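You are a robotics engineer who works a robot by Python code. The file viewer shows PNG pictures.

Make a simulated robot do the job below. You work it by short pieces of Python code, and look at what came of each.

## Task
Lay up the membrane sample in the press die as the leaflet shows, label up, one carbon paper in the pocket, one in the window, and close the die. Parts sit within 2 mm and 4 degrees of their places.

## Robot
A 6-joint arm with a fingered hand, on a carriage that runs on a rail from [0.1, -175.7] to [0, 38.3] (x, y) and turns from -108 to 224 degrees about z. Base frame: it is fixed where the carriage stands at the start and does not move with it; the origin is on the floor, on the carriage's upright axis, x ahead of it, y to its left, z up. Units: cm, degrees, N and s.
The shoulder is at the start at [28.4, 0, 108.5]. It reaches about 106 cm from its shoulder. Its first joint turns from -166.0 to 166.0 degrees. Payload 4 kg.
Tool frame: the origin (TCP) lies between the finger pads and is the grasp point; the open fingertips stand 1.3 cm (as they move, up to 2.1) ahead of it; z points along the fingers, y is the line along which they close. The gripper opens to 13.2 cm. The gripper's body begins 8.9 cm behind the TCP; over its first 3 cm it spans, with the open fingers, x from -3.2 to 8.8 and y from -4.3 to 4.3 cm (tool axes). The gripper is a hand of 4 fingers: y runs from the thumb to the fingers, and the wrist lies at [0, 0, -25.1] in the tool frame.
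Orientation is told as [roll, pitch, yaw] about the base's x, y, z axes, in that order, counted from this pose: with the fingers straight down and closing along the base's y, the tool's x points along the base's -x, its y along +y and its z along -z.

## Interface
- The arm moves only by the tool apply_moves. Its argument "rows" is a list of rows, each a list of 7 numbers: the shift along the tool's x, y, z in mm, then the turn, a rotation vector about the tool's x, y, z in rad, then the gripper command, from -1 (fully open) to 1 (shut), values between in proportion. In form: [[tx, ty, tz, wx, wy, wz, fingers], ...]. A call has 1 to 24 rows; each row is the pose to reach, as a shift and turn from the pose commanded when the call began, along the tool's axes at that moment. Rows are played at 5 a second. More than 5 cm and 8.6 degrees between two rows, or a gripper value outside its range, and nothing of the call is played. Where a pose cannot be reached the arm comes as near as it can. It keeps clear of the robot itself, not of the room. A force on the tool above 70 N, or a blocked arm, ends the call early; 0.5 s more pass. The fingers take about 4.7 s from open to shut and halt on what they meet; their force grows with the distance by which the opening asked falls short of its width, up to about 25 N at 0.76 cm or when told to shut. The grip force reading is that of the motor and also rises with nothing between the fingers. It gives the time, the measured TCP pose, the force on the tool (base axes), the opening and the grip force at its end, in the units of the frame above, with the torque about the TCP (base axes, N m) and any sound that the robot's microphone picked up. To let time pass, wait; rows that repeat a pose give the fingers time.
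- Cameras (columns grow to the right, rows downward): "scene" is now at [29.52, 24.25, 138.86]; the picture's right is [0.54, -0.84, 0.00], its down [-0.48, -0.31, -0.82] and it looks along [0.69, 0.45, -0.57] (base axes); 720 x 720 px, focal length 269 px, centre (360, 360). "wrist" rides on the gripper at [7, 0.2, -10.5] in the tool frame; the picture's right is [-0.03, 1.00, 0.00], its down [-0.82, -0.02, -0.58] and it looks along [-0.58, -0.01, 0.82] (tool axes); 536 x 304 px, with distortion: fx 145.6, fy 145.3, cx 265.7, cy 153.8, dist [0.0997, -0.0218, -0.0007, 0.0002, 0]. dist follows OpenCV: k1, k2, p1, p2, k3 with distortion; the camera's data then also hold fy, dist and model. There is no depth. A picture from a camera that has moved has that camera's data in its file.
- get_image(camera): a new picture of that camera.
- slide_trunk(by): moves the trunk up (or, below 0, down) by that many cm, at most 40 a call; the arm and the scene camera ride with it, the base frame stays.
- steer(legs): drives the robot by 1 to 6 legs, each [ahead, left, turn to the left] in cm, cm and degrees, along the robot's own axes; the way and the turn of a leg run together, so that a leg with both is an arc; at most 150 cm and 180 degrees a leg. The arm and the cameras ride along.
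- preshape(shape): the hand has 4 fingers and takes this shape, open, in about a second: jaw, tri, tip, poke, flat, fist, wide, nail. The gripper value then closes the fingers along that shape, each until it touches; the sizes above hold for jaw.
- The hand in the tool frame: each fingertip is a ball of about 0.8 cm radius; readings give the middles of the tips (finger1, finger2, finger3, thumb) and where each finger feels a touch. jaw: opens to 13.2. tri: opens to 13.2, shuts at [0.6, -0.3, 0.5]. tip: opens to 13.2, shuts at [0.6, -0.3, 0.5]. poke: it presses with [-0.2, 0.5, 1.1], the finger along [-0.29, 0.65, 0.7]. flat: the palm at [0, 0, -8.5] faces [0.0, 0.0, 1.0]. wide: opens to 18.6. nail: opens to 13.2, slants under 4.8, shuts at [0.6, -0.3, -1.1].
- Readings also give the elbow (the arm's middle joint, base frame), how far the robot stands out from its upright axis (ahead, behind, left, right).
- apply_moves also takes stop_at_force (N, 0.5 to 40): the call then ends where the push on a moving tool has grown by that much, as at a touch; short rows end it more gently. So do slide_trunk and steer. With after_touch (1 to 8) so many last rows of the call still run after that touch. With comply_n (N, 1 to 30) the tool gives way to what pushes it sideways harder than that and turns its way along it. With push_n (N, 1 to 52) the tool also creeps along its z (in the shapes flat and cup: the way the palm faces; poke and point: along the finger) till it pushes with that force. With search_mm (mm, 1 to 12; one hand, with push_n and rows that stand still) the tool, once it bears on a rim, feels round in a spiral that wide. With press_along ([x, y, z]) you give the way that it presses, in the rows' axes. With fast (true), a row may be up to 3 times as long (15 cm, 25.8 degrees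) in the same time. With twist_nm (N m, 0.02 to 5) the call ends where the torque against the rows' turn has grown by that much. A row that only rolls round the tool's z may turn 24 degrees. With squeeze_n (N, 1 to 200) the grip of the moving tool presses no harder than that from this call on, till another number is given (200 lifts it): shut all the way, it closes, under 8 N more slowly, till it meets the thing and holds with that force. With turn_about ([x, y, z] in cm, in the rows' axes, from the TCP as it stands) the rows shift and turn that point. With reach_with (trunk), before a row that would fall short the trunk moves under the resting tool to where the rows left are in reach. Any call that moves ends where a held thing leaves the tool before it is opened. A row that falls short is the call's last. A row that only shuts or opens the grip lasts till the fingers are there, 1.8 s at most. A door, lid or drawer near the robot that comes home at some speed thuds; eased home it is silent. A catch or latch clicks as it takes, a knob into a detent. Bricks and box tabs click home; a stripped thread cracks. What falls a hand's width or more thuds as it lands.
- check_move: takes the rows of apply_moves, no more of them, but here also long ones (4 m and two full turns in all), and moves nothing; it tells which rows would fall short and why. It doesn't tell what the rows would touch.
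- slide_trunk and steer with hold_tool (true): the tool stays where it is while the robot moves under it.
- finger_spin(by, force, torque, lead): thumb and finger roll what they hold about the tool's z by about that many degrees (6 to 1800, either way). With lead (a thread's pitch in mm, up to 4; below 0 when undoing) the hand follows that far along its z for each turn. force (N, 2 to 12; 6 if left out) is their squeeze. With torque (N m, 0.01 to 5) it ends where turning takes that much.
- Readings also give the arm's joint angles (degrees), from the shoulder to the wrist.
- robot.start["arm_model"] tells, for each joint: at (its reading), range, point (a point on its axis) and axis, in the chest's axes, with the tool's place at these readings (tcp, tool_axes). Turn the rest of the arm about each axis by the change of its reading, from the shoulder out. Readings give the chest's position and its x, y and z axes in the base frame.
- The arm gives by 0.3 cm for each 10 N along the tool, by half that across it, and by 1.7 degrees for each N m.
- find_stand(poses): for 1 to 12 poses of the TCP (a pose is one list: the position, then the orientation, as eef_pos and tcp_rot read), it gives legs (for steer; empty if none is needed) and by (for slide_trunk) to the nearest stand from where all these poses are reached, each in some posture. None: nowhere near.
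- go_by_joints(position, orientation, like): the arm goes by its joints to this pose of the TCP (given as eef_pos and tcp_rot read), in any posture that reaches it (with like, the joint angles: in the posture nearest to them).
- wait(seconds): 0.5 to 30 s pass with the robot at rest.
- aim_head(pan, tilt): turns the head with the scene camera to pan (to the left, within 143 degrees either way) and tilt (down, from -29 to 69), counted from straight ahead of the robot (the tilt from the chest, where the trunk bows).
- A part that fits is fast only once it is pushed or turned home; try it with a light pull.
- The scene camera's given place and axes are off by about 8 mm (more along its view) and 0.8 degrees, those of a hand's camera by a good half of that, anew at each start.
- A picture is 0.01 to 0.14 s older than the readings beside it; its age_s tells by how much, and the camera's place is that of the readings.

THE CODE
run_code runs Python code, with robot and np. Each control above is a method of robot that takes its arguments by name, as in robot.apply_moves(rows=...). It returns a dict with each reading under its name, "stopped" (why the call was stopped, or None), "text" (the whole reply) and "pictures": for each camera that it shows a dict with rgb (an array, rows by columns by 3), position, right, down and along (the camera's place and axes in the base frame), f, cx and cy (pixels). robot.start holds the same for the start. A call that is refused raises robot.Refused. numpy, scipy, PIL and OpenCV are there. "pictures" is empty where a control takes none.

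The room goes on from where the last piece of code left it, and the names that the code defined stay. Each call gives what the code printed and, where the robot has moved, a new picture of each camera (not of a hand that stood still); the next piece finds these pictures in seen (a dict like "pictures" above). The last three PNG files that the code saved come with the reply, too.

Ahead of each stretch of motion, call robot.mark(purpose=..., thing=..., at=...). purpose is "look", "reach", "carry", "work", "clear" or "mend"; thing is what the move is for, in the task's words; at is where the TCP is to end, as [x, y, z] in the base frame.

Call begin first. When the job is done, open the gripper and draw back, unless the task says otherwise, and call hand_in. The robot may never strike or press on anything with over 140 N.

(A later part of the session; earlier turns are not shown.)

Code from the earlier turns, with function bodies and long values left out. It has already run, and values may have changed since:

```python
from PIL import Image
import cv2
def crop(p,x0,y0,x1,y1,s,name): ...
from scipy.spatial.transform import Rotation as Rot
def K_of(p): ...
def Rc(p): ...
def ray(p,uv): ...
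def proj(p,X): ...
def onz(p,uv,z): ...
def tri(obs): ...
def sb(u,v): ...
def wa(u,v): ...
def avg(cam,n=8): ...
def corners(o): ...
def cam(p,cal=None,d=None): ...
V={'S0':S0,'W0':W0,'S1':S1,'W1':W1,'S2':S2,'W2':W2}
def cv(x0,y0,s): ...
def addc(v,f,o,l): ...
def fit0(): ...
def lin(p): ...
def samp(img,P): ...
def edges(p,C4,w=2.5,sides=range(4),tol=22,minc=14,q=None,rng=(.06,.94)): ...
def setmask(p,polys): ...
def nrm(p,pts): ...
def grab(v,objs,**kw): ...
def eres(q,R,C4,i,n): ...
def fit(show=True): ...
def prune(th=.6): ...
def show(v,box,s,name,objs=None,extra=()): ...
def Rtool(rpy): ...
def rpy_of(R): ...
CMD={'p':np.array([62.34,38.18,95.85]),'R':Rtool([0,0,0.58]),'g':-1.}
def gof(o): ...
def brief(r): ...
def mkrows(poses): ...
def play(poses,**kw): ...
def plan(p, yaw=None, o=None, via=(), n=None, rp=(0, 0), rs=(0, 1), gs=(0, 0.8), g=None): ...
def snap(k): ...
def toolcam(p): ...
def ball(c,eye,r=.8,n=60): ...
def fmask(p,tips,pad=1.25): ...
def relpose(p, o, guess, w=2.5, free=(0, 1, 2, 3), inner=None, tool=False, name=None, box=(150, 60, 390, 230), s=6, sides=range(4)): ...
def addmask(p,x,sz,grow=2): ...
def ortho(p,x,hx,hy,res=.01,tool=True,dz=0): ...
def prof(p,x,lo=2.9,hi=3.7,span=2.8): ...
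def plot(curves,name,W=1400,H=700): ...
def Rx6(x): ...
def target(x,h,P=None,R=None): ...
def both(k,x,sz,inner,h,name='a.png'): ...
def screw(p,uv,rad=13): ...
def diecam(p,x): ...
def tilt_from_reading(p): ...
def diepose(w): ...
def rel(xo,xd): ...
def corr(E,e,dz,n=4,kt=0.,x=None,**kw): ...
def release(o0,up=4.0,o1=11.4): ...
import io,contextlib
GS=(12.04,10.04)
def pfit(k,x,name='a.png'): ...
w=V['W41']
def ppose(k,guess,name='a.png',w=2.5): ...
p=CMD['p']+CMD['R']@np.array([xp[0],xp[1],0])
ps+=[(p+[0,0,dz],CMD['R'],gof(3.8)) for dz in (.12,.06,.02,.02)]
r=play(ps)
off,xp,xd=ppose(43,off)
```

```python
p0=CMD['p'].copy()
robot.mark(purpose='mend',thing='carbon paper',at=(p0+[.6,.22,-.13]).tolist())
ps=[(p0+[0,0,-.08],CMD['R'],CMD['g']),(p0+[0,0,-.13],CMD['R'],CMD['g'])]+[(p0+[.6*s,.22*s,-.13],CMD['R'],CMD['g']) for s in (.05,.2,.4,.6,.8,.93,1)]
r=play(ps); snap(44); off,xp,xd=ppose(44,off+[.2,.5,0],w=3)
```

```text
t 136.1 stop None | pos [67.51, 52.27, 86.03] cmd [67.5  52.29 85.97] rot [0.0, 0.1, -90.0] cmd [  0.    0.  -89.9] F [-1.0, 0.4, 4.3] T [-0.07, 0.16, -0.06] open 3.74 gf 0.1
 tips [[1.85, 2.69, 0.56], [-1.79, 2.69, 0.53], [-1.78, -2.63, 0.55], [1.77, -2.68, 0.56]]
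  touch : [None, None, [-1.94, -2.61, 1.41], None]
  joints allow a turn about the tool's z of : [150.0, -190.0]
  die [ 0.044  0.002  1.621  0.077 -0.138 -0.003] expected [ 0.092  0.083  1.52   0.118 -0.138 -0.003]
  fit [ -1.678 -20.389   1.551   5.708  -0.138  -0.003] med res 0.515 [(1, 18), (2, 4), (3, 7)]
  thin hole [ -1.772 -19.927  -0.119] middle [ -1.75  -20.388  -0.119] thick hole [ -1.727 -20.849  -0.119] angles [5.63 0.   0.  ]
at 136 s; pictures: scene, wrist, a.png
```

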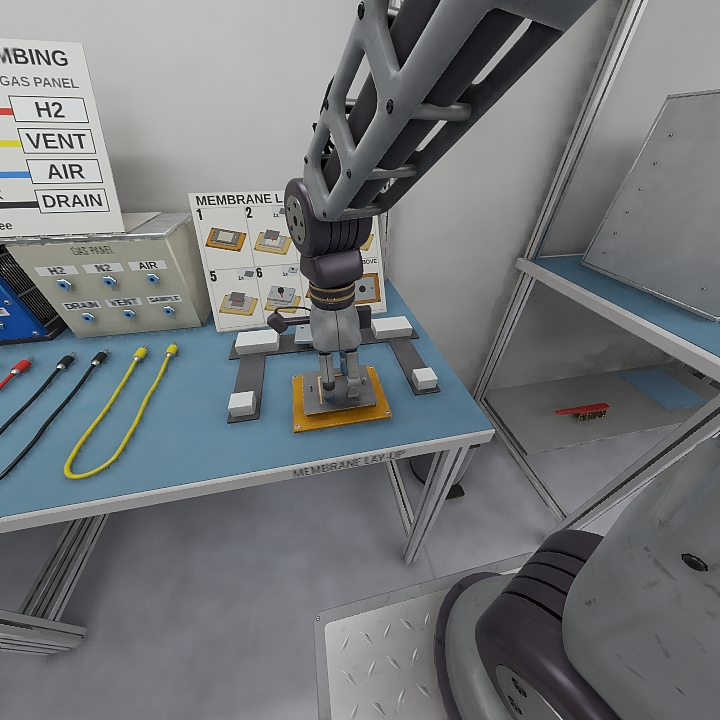

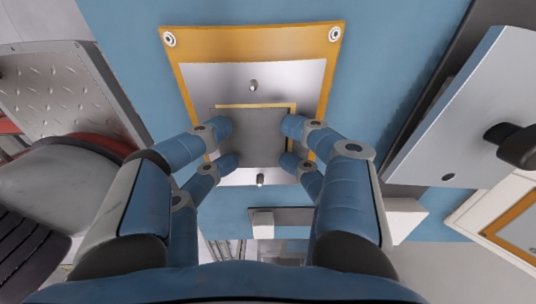

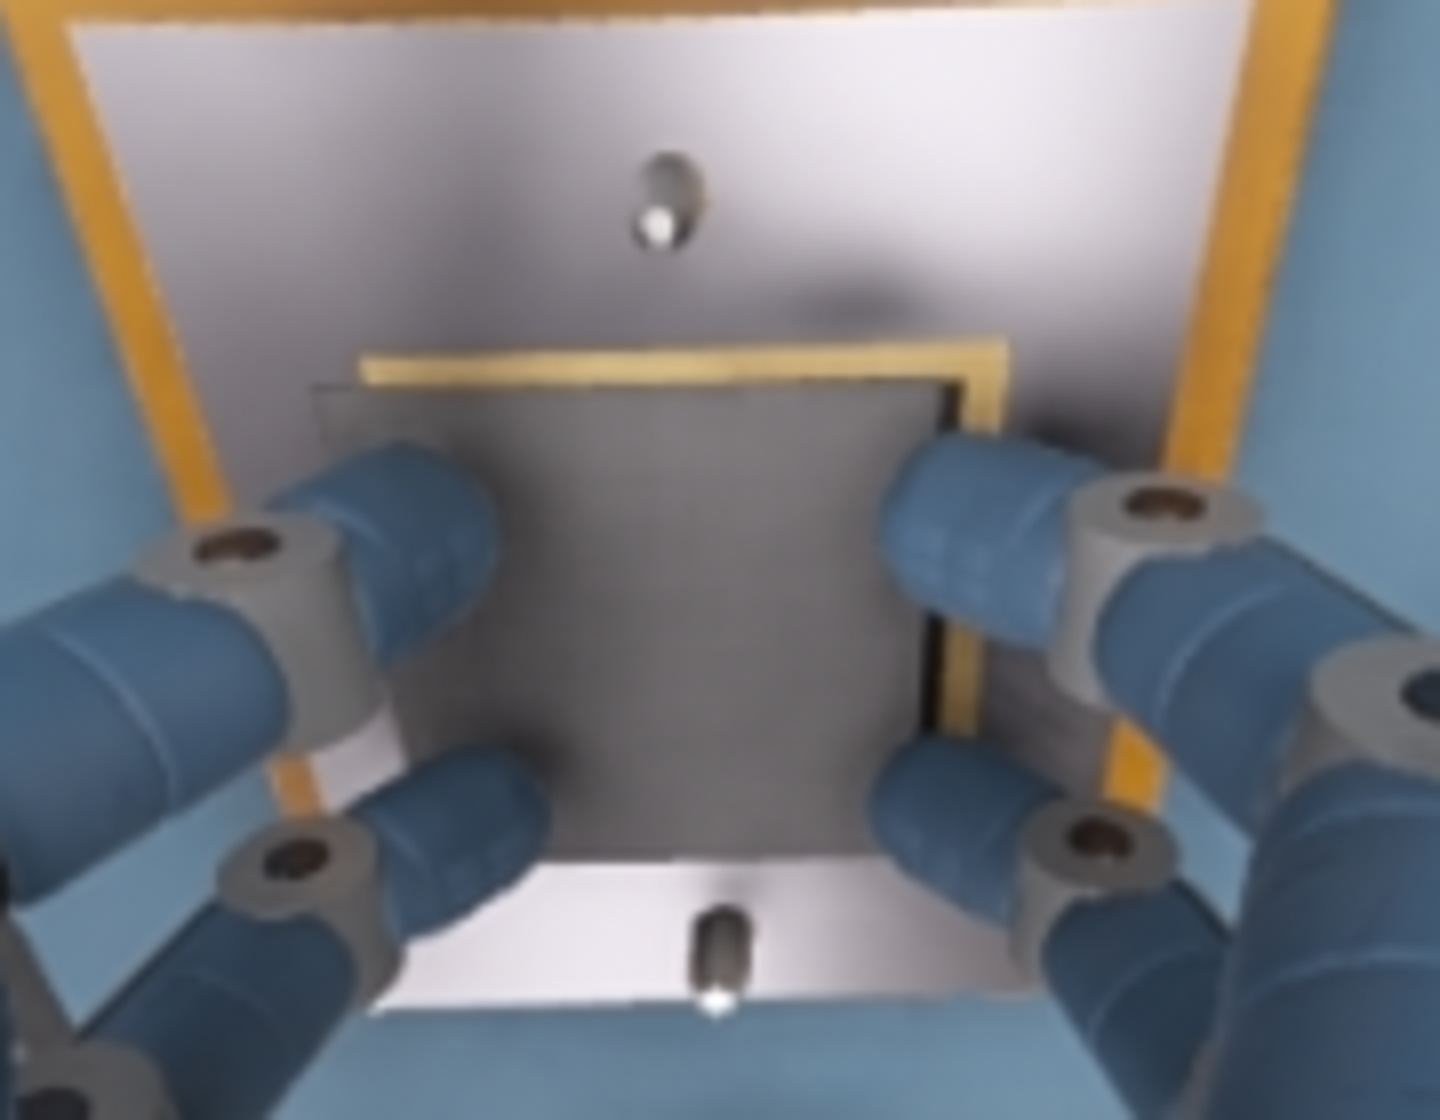

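```python
def dview(k,name,hx=5.2,hy=5.3):
    W=V['W%d'%k]; xd=diepose(W); a,b,I=ortho(W,xd,hx,hy,.01,dz=-.08); im=np.clip((I[::-1]-40)*1.4,0,255).astype(np.uint8).copy()
    for v in (-3.3,3.3):
        for t in (-4,-2,0,2,4):
            cv2.line(im,(int((v+hy)*100),int((hx-t)*100)-12),(int((v+hy)*100),int((hx-t)*100)+12),(255,0,0)); cv2.line(im,(int((t+hy)*100)-12,int((hx-v)*100)),(int((t+hy)*100)+12,int((hx-v)*100)),(255,0,0))
    Image.fromarray(im).save(name); return xd
off,xp,xd=ppose(44,[-.2,-.6,.2]); dview(44,'b.png')
xg=relpose(V['W44'],GS,np.r_[xd[:3]+[0,.04,-.08],xd[3:]],tool=True,w=2); rel(xg,xd)
```

```text
die [ 0.044  0.002  1.621  0.077 -0.138 -0.003] expected [ 0.092  0.083  1.52   0.118 -0.138 -0.003]
  fit [ -1.732 -22.555   1.552   8.521  -0.138  -0.003] med res 0.403 [(0, 4), (1, 10), (2, 17)]
  thin hole [ -1.857 -21.864  -0.123] middle [ -1.807 -22.554  -0.123] thick hole [ -1.756 -23.245  -0.123] angles [8.443 0.    0.   ]
  die [ 0.044  0.002  1.621  0.077 -0.138 -0.003] expected [ 0.092  0.083  1.52   0.118 -0.138 -0.003]
  fit [ 0.066  0.055  1.509 -0.038 -0.138 -0.003] med res 0.108 [(0, 48), (1, 26), (2, 80), (3, 25)]
  thin hole [ 0.022  0.044 -0.112] middle [ 0.022  0.053 -0.112] thick hole [ 0.022  0.062 -0.112] angles [-0.115  0.     0.   ]
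at 136 s; pictures: a.png, b.png
```

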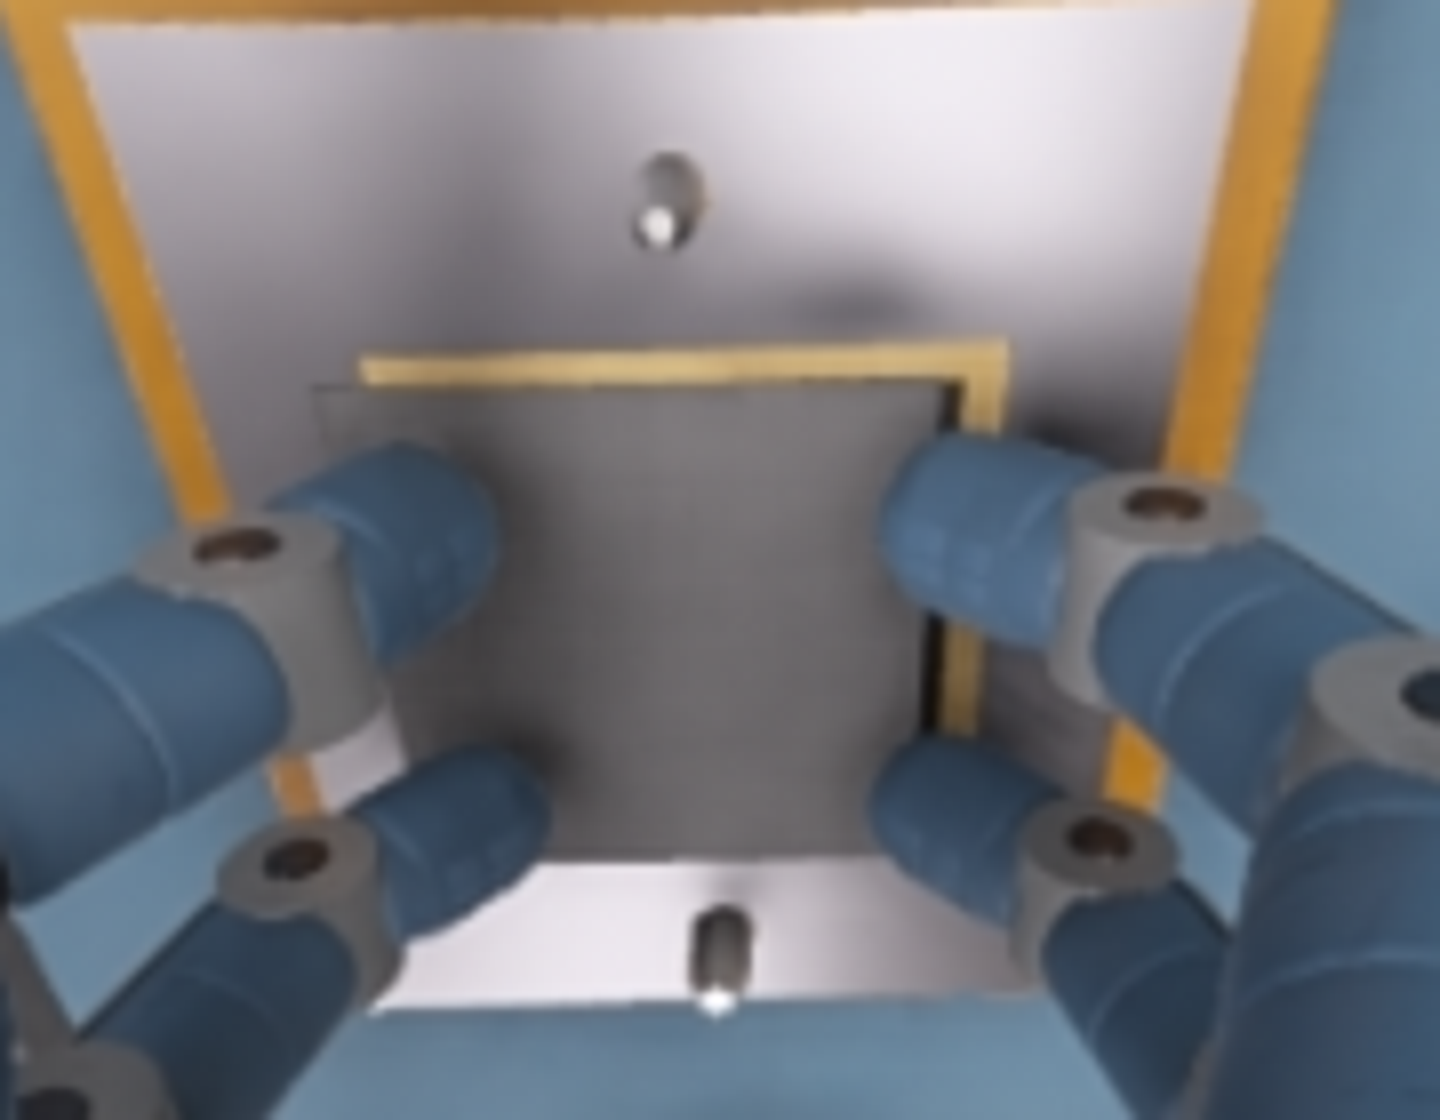

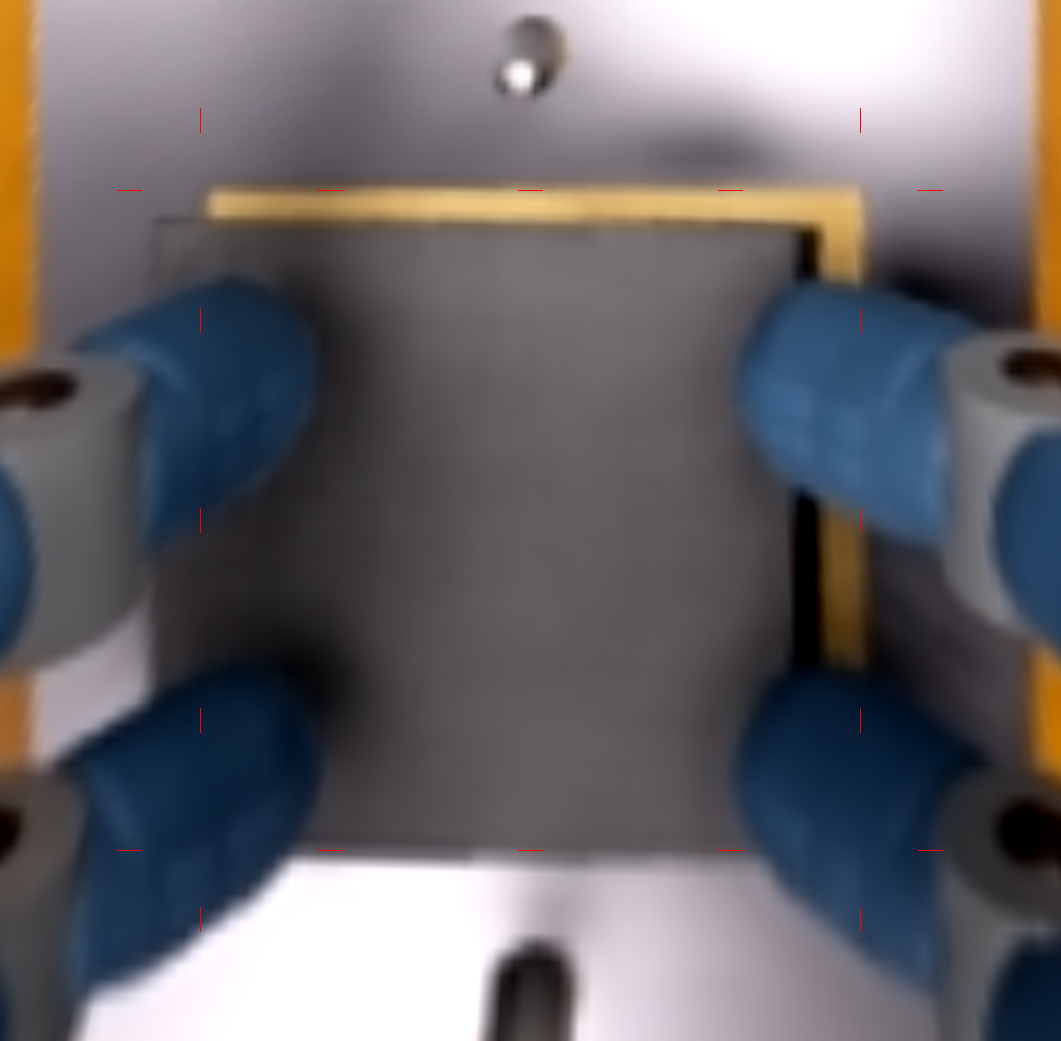

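```python
NAIL=np.array([-1.85,-2.62,1.41])
n0=CMD['p']+CMD['R']@NAIL+[-1.5,.65,.03]
R1=Rot.from_euler('y',-3.5,degrees=True).as_matrix()@CMD['R']; a=rpy_of(R1); p=n0-R1@NAIL
robot.mark(purpose='mend',thing='carbon paper',at=p.tolist())
ps=plan(p+[0,0,.25],yaw=a[2],rp=a[:2],via=[CMD['p']+[0,0,1.1],p+[0,0,1.0]],n=7,rs=(.2,.8))
ps+=[(p+[0,0,dz],R1,CMD['g']) for dz in (.12,.05,0,0)]
r=play(ps); snap(45); xd=dview(45,'b.png')
print('nail in die frame',Rx6(xd).T@(NAIL-xd[:3]))
```

```text
t 138.4 stop None | pos [65.96, 52.84, 86.14] cmd [65.91 52.94 86.16] rot [3.2, 0.2, -90.0] cmd [  3.5   -0.01 -89.9 ] F [-0.4, -0.2, 0.7] T [-0.01, 0.0, 0.02] open 3.74 gf 0.0
 tips [[1.85, 2.69, 0.56], [-1.79, 2.69, 0.53], [-1.78, -2.63, 0.55], [1.77, -2.68, 0.56]]
  touch : [None, None, [-1.95, -2.67, 1.59], None]
  joints allow a turn about the tool's z of : [140.0, -190.0]
  die [-0.608  1.524  1.698  0.143  3.197 -0.053] expected [-0.56   1.565  1.806  0.294  3.197 -0.053]
nail in die frame [-1.253 -4.151 -0.055]
at 138 s; pictures: scene, wrist, b.png
```

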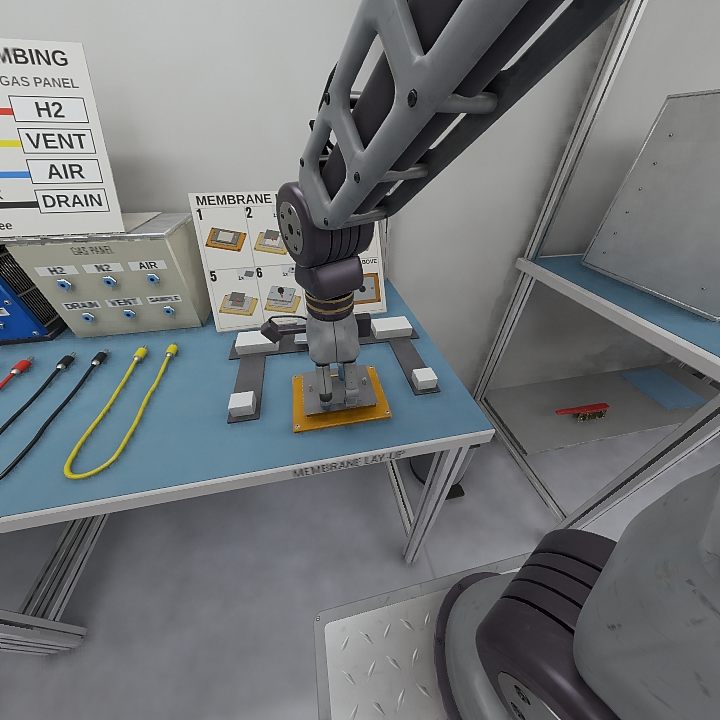

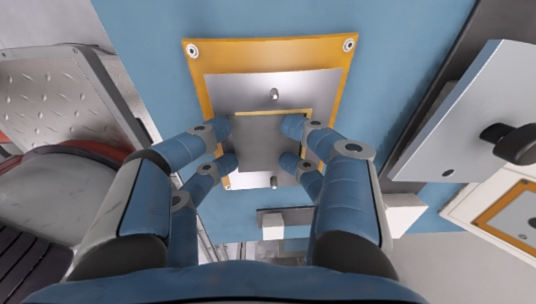

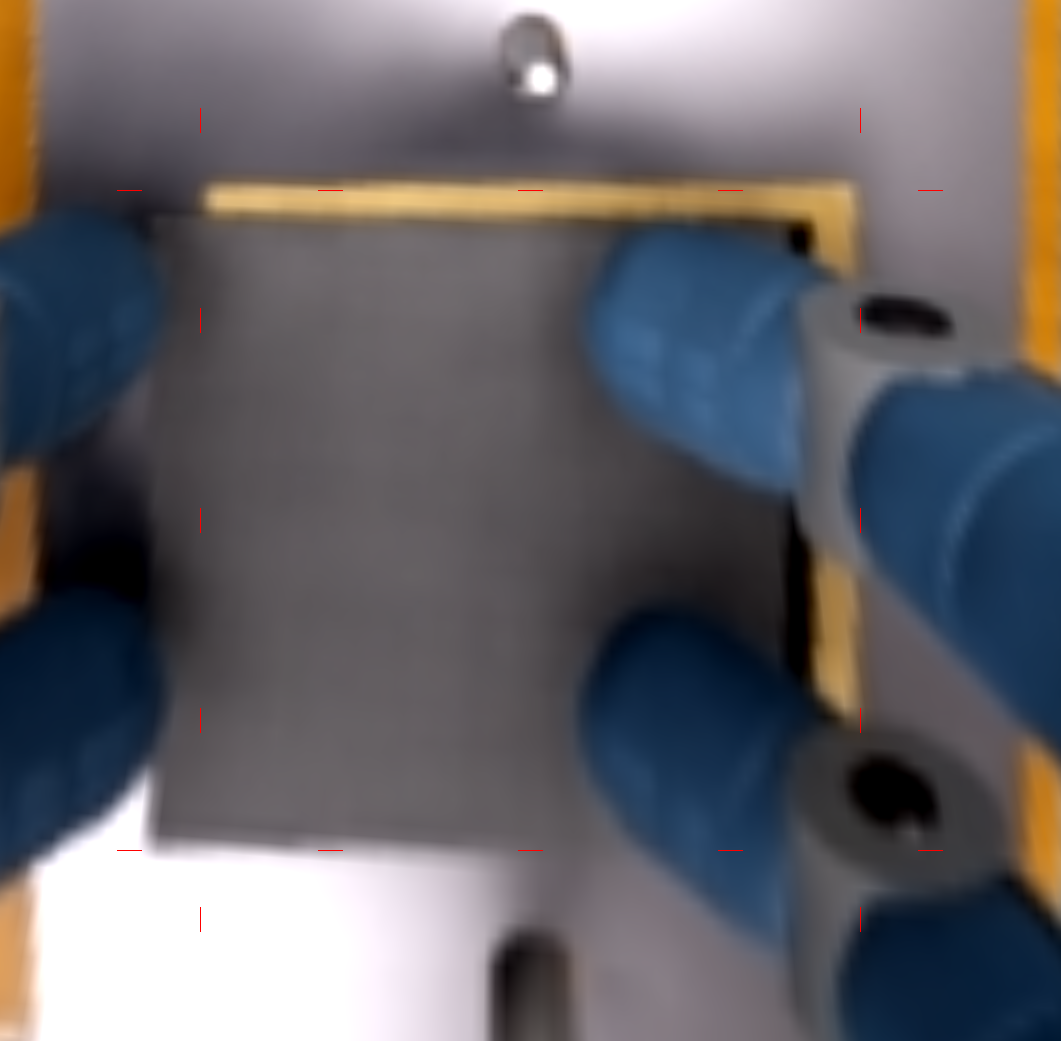

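```python
p0=CMD['p'].copy()
robot.mark(purpose='mend',thing='carbon paper',at=(p0+[.66,.22,-.02]).tolist())
r=play([(p0+[.66*s,.22*s,-.02],CMD['R'],CMD['g']) for s in (.07,.25,.45,.65,.82,.94,1)]); snap(46); xd=dview(46,'b.png')
print('nail in die frame',Rx6(xd).T@(NAIL-xd[:3]))
```

```text
t 140.1 stop None | pos [66.7, 53.07, 86.08] cmd [66.57 53.16 86.14] rot [3.1, 0.2, -90.0] cmd [  3.5   -0.01 -89.9 ] F [-1.1, 0.0, 4.0] T [-0.02, 0.09, -0.03] open 3.78 gf 0.1
 tips [[1.85, 2.69, 0.56], [-1.79, 2.69, 0.53], [-1.78, -2.63, 0.55], [1.88, -2.66, 0.47]]
  touch : [None, None, [-1.84, -2.64, 1.43], [1.85, -2.98, 1.44]]
  joints allow a turn about the tool's z of : [140.0, -190.0]
  die [-0.806  0.921  1.634  0.129  3.235 -0.094] expected [-0.779  0.907  1.746  0.205  3.235 -0.094]
nail in die frame [-1.053 -3.546 -0.022]
at 140 s; pictures: scene, wrist, b.png
```

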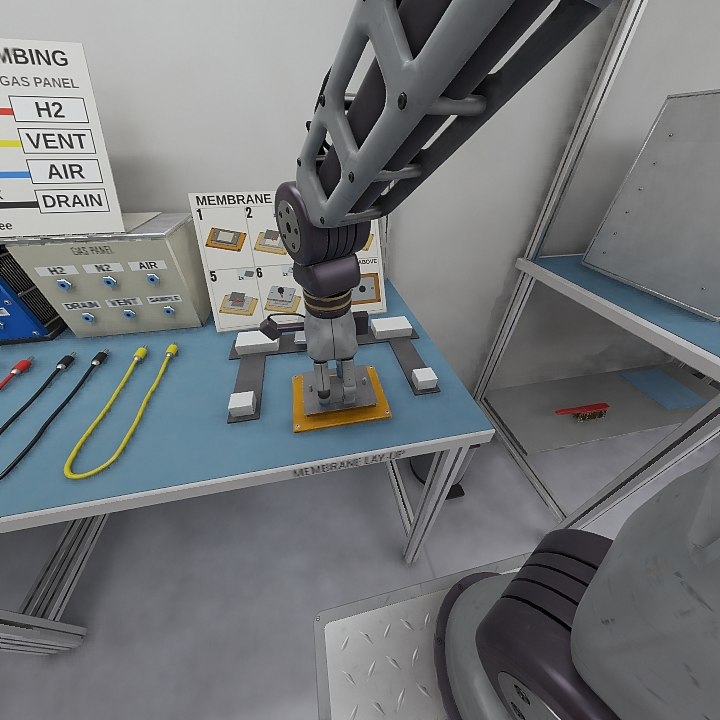

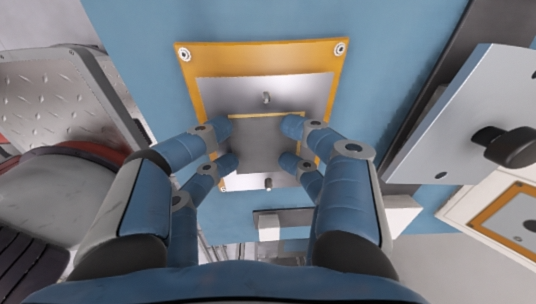

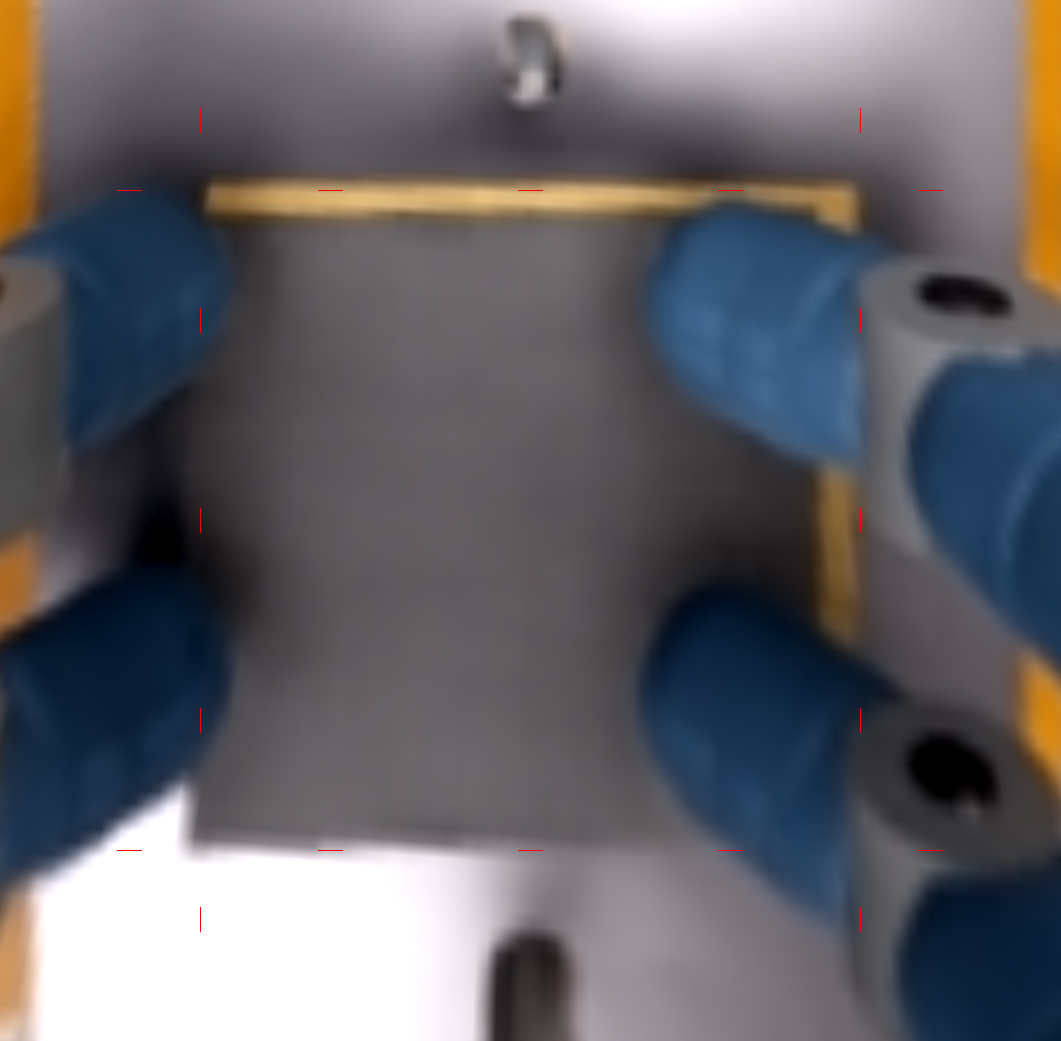

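```python
def gview(k,name='b.png',hx=5.2,hy=5.3):
    W=V['W%d'%k]
    with contextlib.redirect_stdout(io.StringIO()):
        xd=diepose(W); fmask(W,W['r']['fingertips'],1.2)
    xg=relpose(W,(12.04,10.04),np.r_[xd[:3]+[0,.04,-.05],xd[3:]],tool=True,w=2.5)
    a,b,I=ortho(W,xg,hx,hy,.01); im=np.clip((I[::-1]-40)*1.4,0,255).astype(np.uint8).copy()
    for v in (-3.3,3.3):
        for t in (-4,4):
            cv2.line(im,(int((v+hy)*100),int((hx-t)*100)-42),(int((v+hy)*100),int((hx-t)*100)+42),(255,0,0)); cv2.line(im,(int((t+hy)*100)-42,int((hx-v)*100)),(int((t+hy)*100)+42,int((hx-v)*100)),(255,0,0))
    Image.fromarray(im).save(name); return xg
p0=CMD['p'].copy()
robot.mark(purpose='mend',thing='carbon paper',at=(p0+[.3,.7,.02]).tolist())
r=play([(p0+[a,b,.02],CMD['R'],CMD['g']) for a,b in ((0,.1),(.01,.32),(.04,.52),(.1,.62),(.18,.67),(.26,.69),(.3,.7))]); snap(47); xg=gview(47)
print('nail in gasket frame',Rx6(xg).T@(NAIL-xg[:3]))
```

```text
t 141.6 stop None | pos [66.86, 53.89, 86.16] cmd [66.87 53.86 86.16] rot [3.2, 0.1, -89.9] cmd [  3.5   -0.01 -89.9 ] F [-0.2, -0.5, 1.7] T [-0.02, 0.02, 0.01] open 3.71 gf 0.0
 tips [[1.85, 2.69, 0.56], [-1.79, 2.69, 0.53], [-1.77, -2.71, 0.58], [1.88, -2.66, 0.47]]
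  touch : [None, None, [-1.91, -2.68, 1.48], [1.8, -3.05, 1.41]]
  joints allow a turn about the tool's z of : [140.0, -200.0]
  fit [-1.493  0.585  1.696  0.126  3.282 -0.101] med res 0.102 [(0, 61), (1, 17), (2, 80), (3, 10)]
nail in gasket frame [-0.364 -3.215 -0.101]
at 142 s; pictures: scene, wrist, b.png
```

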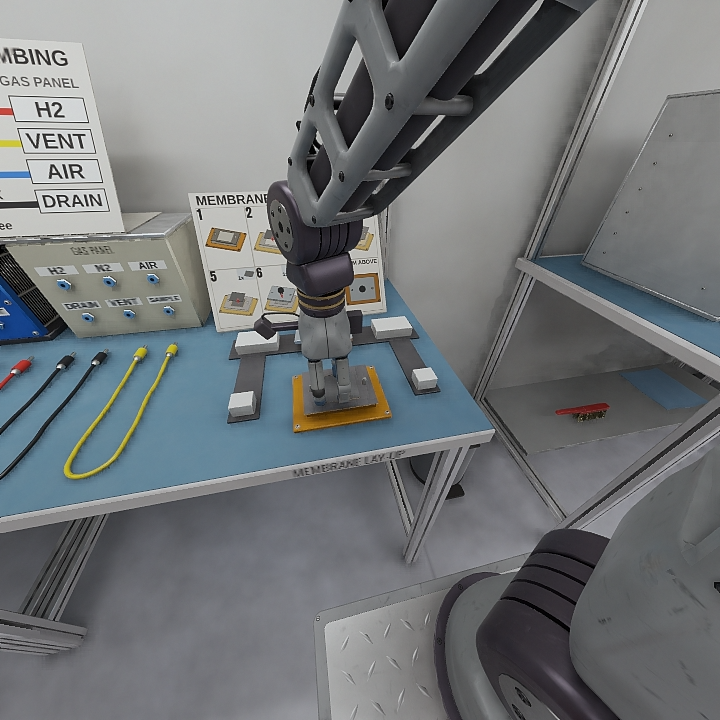

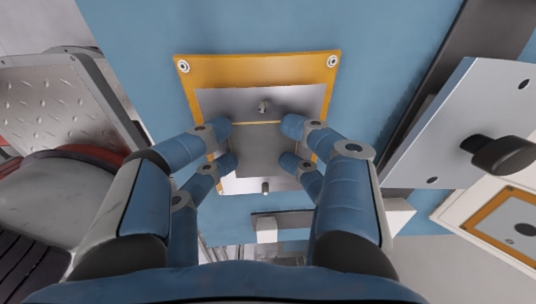

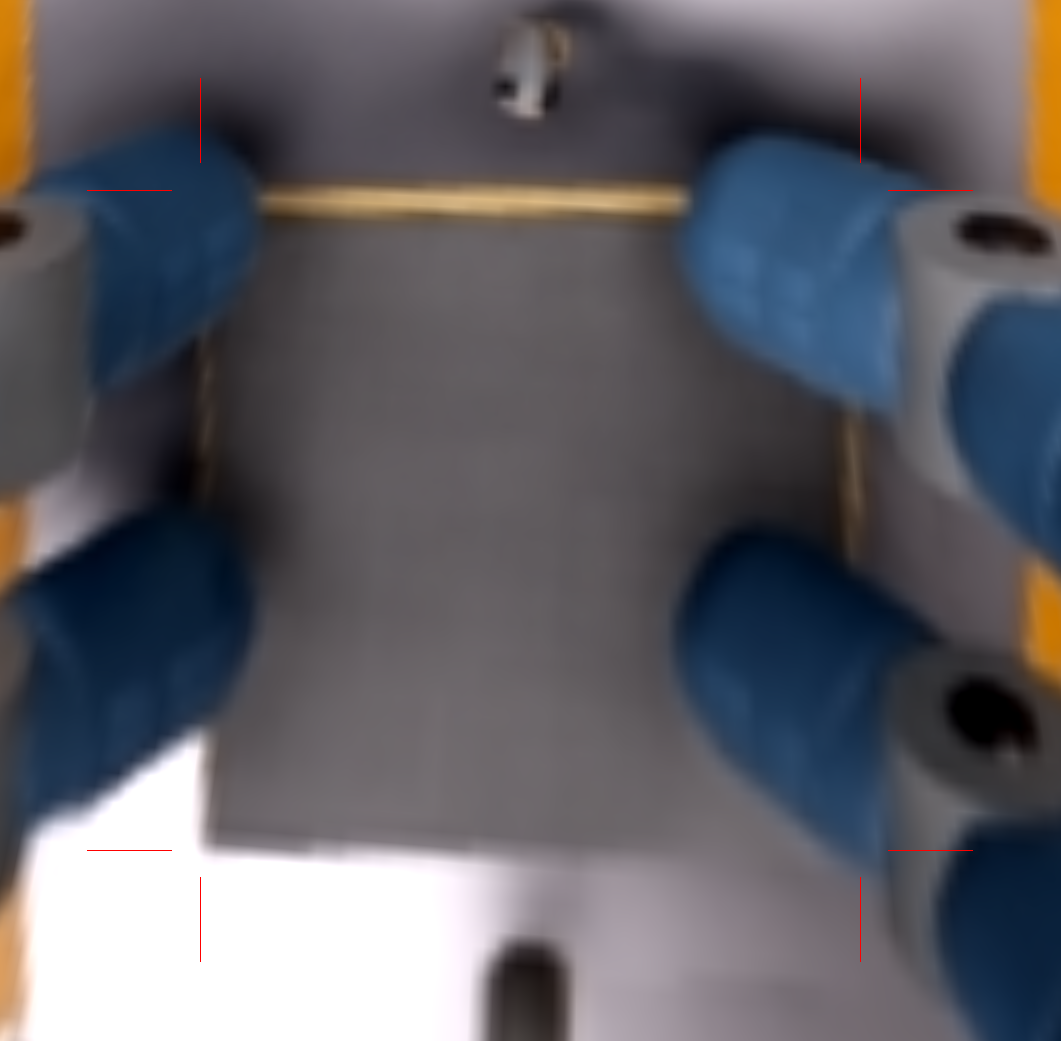

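```python
G0=CMD['p']+CMD['R']@xg[:3]; print(G0)
N2=np.array([-1.85,0,1.41]); R1=Rot.from_euler('x',2.0,degrees=True).as_matrix()@Rtool([-.1,0,-89.95]); a=rpy_of(R1)
p=np.array([G0[0],G0[1]-4.12,84.58])-R1@N2
robot.mark(purpose='mend',thing='carbon paper',at=p.tolist())
ps=plan(p+[0,0,.25],yaw=a[2],rp=a[:2],via=[CMD['p']+[-.25,0,1.4],p+[0,0,1.2]],n=8,rs=(.2,.8))
ps+=[(p+[0,0,dz],R1,CMD['g']) for dz in (.12,.05,0,0)]
r=play(ps); snap(48); xg=gview(48)
print('nails in gasket frame',Rx6(xg).T@(N2-xg[:3]))
```

```text
[67.561 52.365 84.5  ]
t 144.1 stop None | pos [67.55, 50.09, 86.04] cmd [67.56 50.05 86.05] rot [0.2, 2.0, -90.0] cmd [ -0.1    2.   -89.95] F [-0.4, -0.9, 2.5] T [-0.03, -0.04, 0.0] open 3.78 gf 0.1
 tips [[1.85, 2.69, 0.56], [-1.77, 2.55, 0.47], [-1.75, -2.75, 0.47], [1.81, -2.75, 0.58]]
  touch : [None, [-2.32, 2.6, 1.36], None, None]
  joints allow a turn about the tool's z of : [150.0, -180.0]
Traceback (most recent call last):
  File "code61", line 8, in <module>
    r=play(ps); snap(48); xg=gview(48)
                             ~~~~~^^^^
  File "code60", line 5, in gview
    xd=diepose(W); fmask(W,W['r']['fingertips'],1.2)
  File "code36", line 23, in diepose
    c=w['cmd']; x=np.r_[c['R'].T@(DIE-c['p']),tilt_from_reading(w)]; uv=np.array([screw(w,u) for u in proj(diecam(w,x),SC)])
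                                                                                  ~~~~~^^^^^
  File "code36", line 4, in screw
    x0,y0=int(uv[0])-rad,int(uv[1])-rad; I=cv2.resize(p['f32'][y0:y0+2*rad,x0:x0+2*rad],None,fx=6,fy=6,interpolation=cv2.INTER_CUBIC)
                                           ~~~~~~~~~~^^^^^^^^^^^^^^^^^^^^^^^^^^^^^^^^^^^^^^^^^^^^^^^^^^^^^^^^^^^^^^^^^^^^^^^^^^^^^^^^
cv2.error: OpenCV(4.12.0) /io/opencv/modules/imgproc/src/resize.cpp:4208: error: (-215:Assertion failed) !ssize.empty() in function 'resize'
at 144 s; pictures: scene, wrist
```

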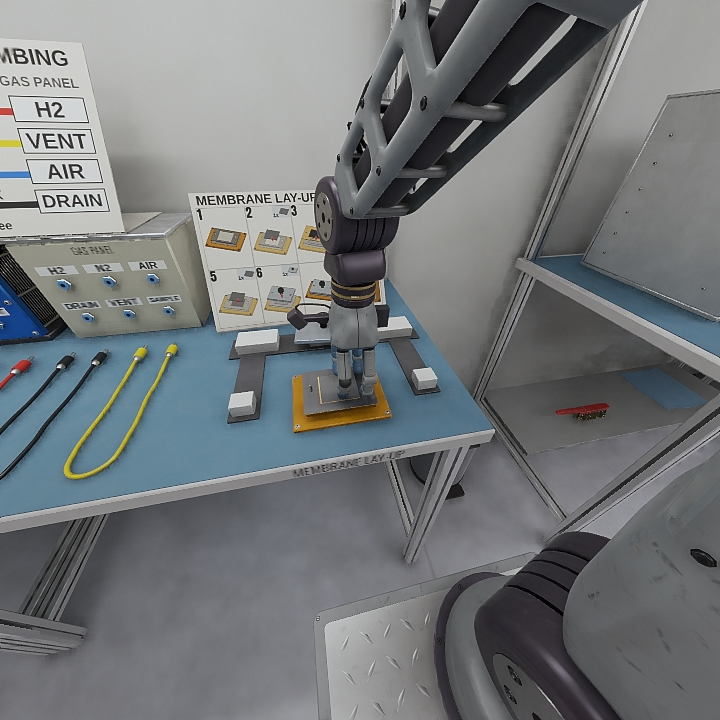

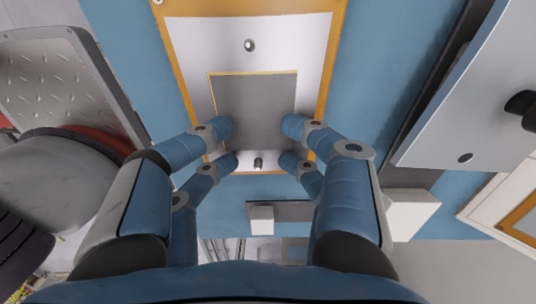

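```python
def gview(k,name='b.png',hx=5.2,hy=5.3):
    W=V['W%d'%k]; c=W['cmd']; fmask(W,W['r']['fingertips'],1.2)
    xg=relpose(W,(12.04,10.04),np.r_[c['R'].T@(G0-c['p']),tilt_from_reading(W)],tool=True,w=3)
    a,b,I=ortho(W,xg,hx,hy,.01); im=np.clip((I[::-1]-40)*1.3,0,255).astype(np.uint8).copy()
    for v in (-3.3,3.3):
        for t in (-4,4):
            cv2.line(im,(int((v+hy)*100),int((hx-t)*100)-42),(int((v+hy)*100),int((hx-t)*100)+42),(255,0,0)); cv2.line(im,(int((t+hy)*100)-42,int((hx-v)*100)),(int((t+hy)*100)+42,int((hx-v)*100)),(255,0,0))
    Image.fromarray(im).save(name)
    Yl=I[...,0]-I[...,2]
    f=lambda P,c,sg:(lambda m,o:((P[m]-np.median(P[o])).sum()*.01/85).round(2))((c*sg>2.75)&(c*sg<3.7),((c*sg>2.4)&(c*sg<2.75))|((c*sg>3.7)&(c*sg<4)))
    for nm,sg in (('+x',1),('-x',-1)): print(' gap',nm,[float(f(Yl[:,(b>lo)&(b<lo+1.2)].mean(1),a,sg)) for lo in(-3,-1.8,.6,1.8)])
    for nm,sg in (('+y',1),('-y',-1)): print(' gap',nm,[float(f(Yl[(a>lo)&(a<lo+1.2)].mean(0),b,sg)) for lo in(-2.8,-1.4,0,1.4)])
    return xg
xg=gview(48); print('nails in gasket frame',Rx6(xg).T@(N2-xg[:3]))
```

```text
fit [ 2.257 -0.031  1.625  0.076  0.015 -2.078] med res 0.068 [(0, 33), (1, 41), (2, 80), (3, 41)]
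 gap +x [0.1899999976158142, 0.1899999976158142, 0.14000000059604645, 0.11999999731779099]
 gap -x [-0.019999999552965164, -0.0, -0.0, -0.019999999552965164]
 gap +y [-0.12999999523162842, -0.009999999776482582, -0.009999999776482582, -0.0]
 gap -y [-0.10000000149011612, -0.05000000074505806, 0.07999999821186066, 0.12999999523162842]
nails in gasket frame [-4.112  0.036 -0.066]
at 144 s; pictures: b.png
```

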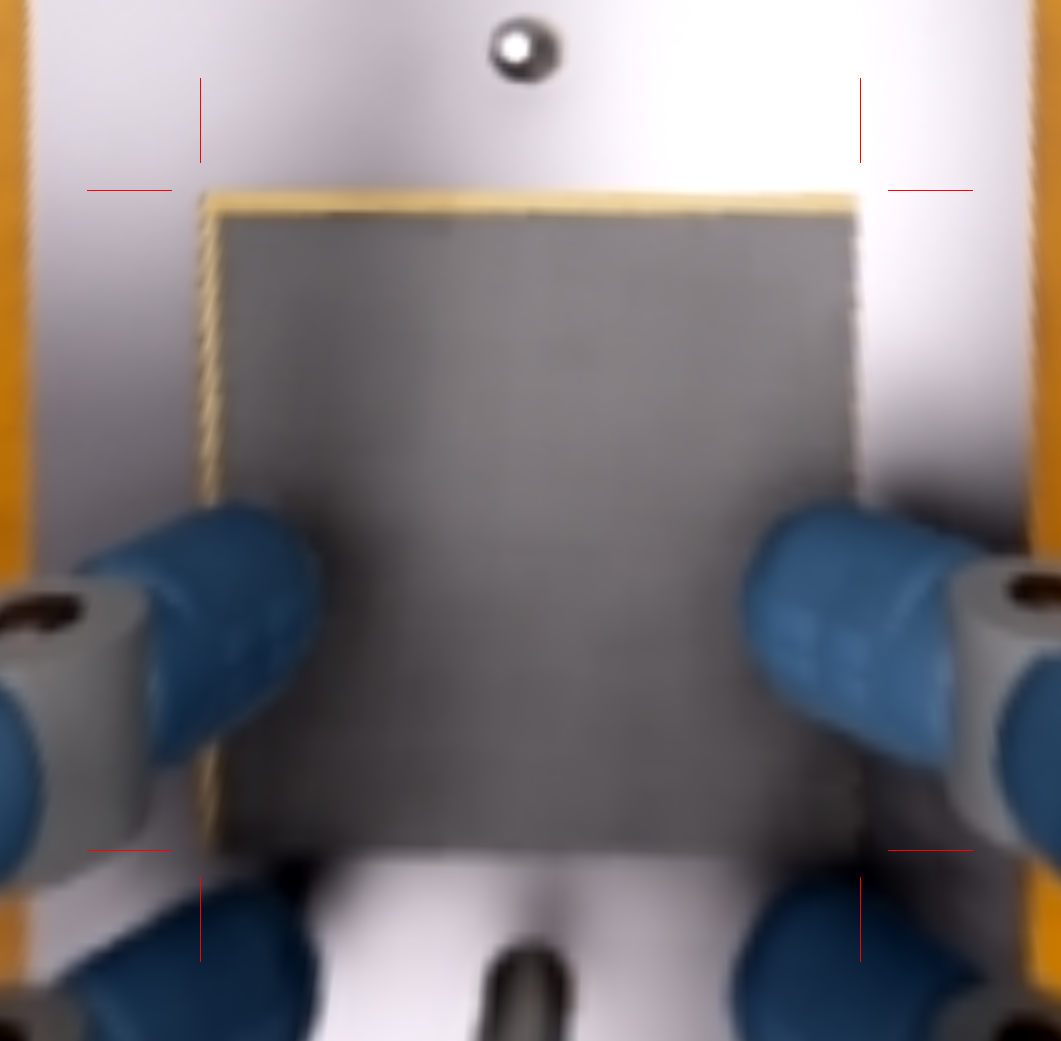

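```python
p0=CMD['p'].copy()
robot.mark(purpose='mend',thing='carbon paper',at=(p0+[0,.57,0]).tolist())
r=play([(p0+[0,.57*s,0],CMD['R'],CMD['g']) for s in (.12,.4,.65,.82,.94,1)]); snap(49); xg=gview(49)
print('nails in gasket frame',Rx6(xg).T@(N2-xg[:3]))
```

```text
t 145.5 stop None | pos [67.65, 50.6, 85.96] cmd [67.56 50.62 86.05] rot [-0.1, 1.9, -90.1] cmd [ -0.1    2.   -89.95] F [1.2, -1.2, 3.8] T [-0.08, -0.07, -0.01] open 3.74 gf 0.0
 tips [[1.85, 2.69, 0.56], [-1.83, 2.73, 0.53], [-1.75, -2.75, 0.47], [1.81, -2.75, 0.58]]
  touch : [None, [-2.31, 2.64, 1.45], [-2.27, -2.61, 1.49], None]
  joints allow a turn about the tool's z of : [150.0, -190.0]
  fit [ 1.768 -0.043  1.622 -0.156  0.018 -1.919] med res 0.089 [(0, 38), (1, 38), (2, 80), (3, 37)]
 gap +x [0.12999999523162842, 0.12999999523162842, 0.10000000149011612, 0.09000000357627869]
 gap -x [-0.10999999940395355, -0.009999999776482582, -0.0, -0.10000000149011612]
 gap +y [-0.05999999865889549, -0.019999999552965164, -0.05999999865889549, -0.009999999776482582]
 gap -y [0.03999999910593033, -0.10999999940395355, 0.009999999776482582, 0.1599999964237213]
nails in gasket frame [-3.623  0.033 -0.09 ]
at 146 s; pictures: scene, wrist, b.png
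```

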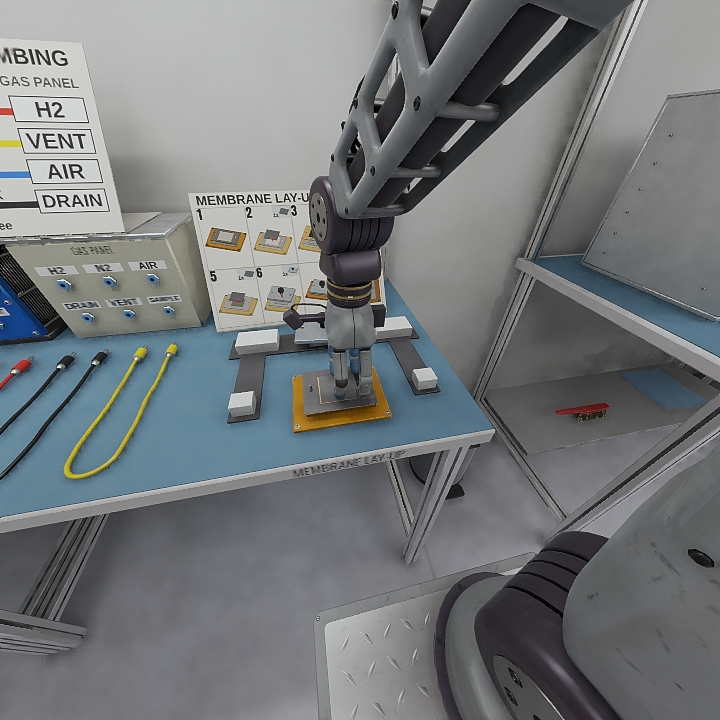

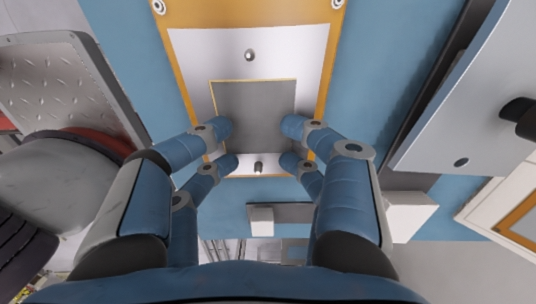

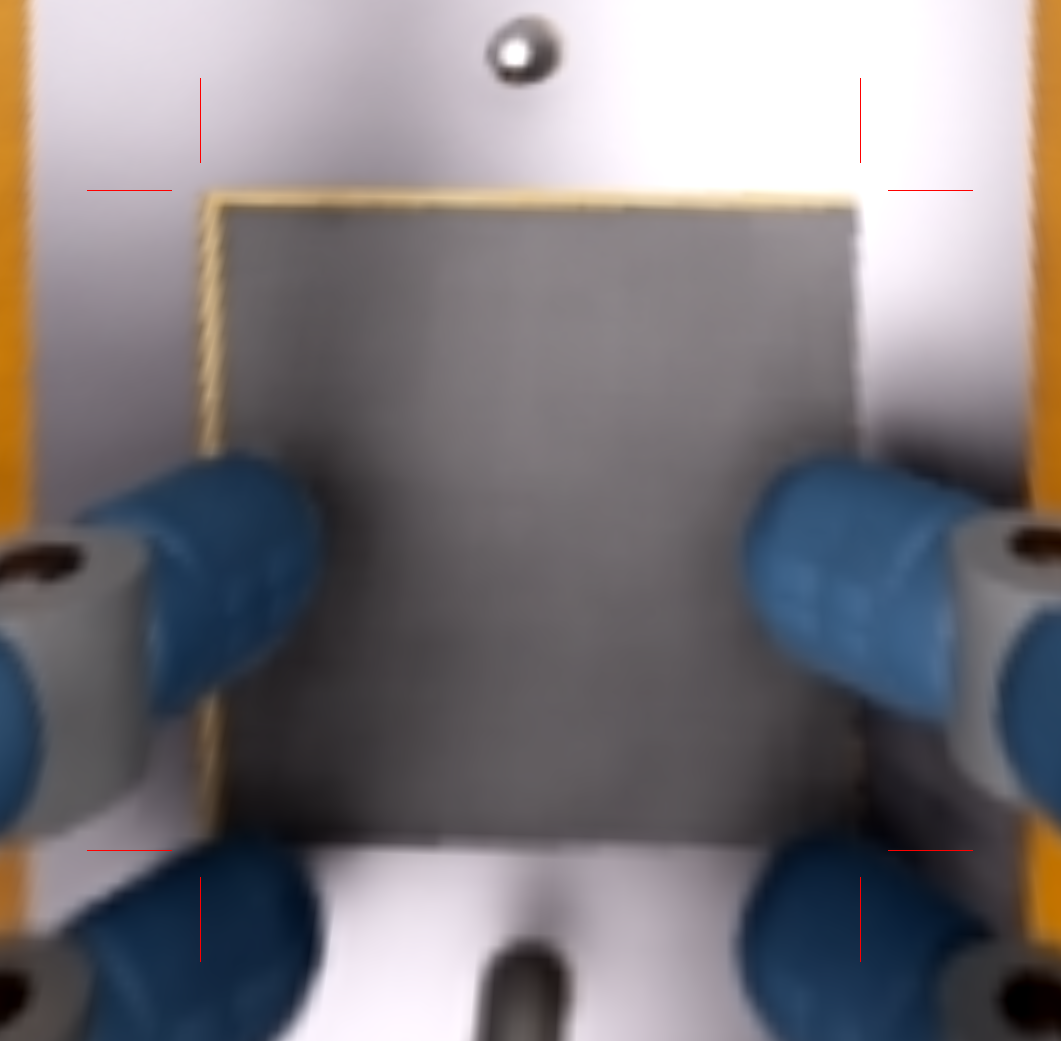

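```python
robot.mark(purpose='clear',thing='carbon paper',at=[67.9,50.3,89.5])
r=play(plan([67.9,50.3,89.5],yaw=-90,via=[CMD['p']+[0,-.1,2.5]],o=5.0,n=7,gs=(.3,1))); snap(50)
V['W50'].update({k:v for k,v in avg('wrist',30).items() if k in('rgb','f32')}); xg=gview(50)
a,b,I=ortho(V['W50'],xg,6.5,5.5,.02); Y=I@[.299,.587,.114]; Cc=I[...,0]-I[...,2]+100
cur=[]
for M in (Cc,):
    P=M[(a>-1)&(a<3)].mean(0); Q=M[:,(np.abs(b)<2.4)&(np.abs(b)>.6)].mean(1)
    cur+=[(-b[(b<-2.6)&(b>-4)],P[(b<-2.6)&(b>-4)]),(b[(b>2.6)&(b<4)],P[(b>2.6)&(b<4)]),(-a[(a<-2.6)&(a>-4)],Q[(a<-2.6)&(a>-4)]),(a[(a>2.6)&(a<4)],Q[(a>2.6)&(a<4)])]
plot(cur,'a.png'); crop(V['S50'],280,345,410,440,10,'c.png')
```

```text
t 147.3 stop None | pos [67.86, 50.31, 89.48] cmd [67.9 50.3 89.5] rot [0.0, 0.3, -90.1] cmd [  0.   0. -90.] F [0.0, 0.9, 1.1] T [0.04, -0.01, 0.0] open 4.89 gf 0.1
 tips [[1.73, 3.38, 0.5], [-1.86, 3.32, 0.55], [-1.81, -3.29, 0.61], [1.8, -3.3, 0.62]]
  joints allow a turn about the tool's z of : [150.0, -190.0]
  fit [ 2.084 -0.386  4.907 -0.16  -0.091 -0.321] med res 0.079 [(0, 54), (1, 44), (2, 80), (3, 44)]
 gap +x [0.11999999731779099, 0.12999999523162842, 0.10999999940395355, 0.09000000357627869]
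 gap -x [-0.009999999776482582, -0.009999999776482582, -0.009999999776482582, -0.009999999776482582]
 gap +y [-0.09000000357627869, -0.009999999776482582, -0.0, -0.009999999776482582]
 gap -y [0.05000000074505806, 0.14000000059604645, 0.1599999964237213, 0.15000000596046448]
at 147 s; pictures: scene, wrist, b.png, a.png, c.png
```

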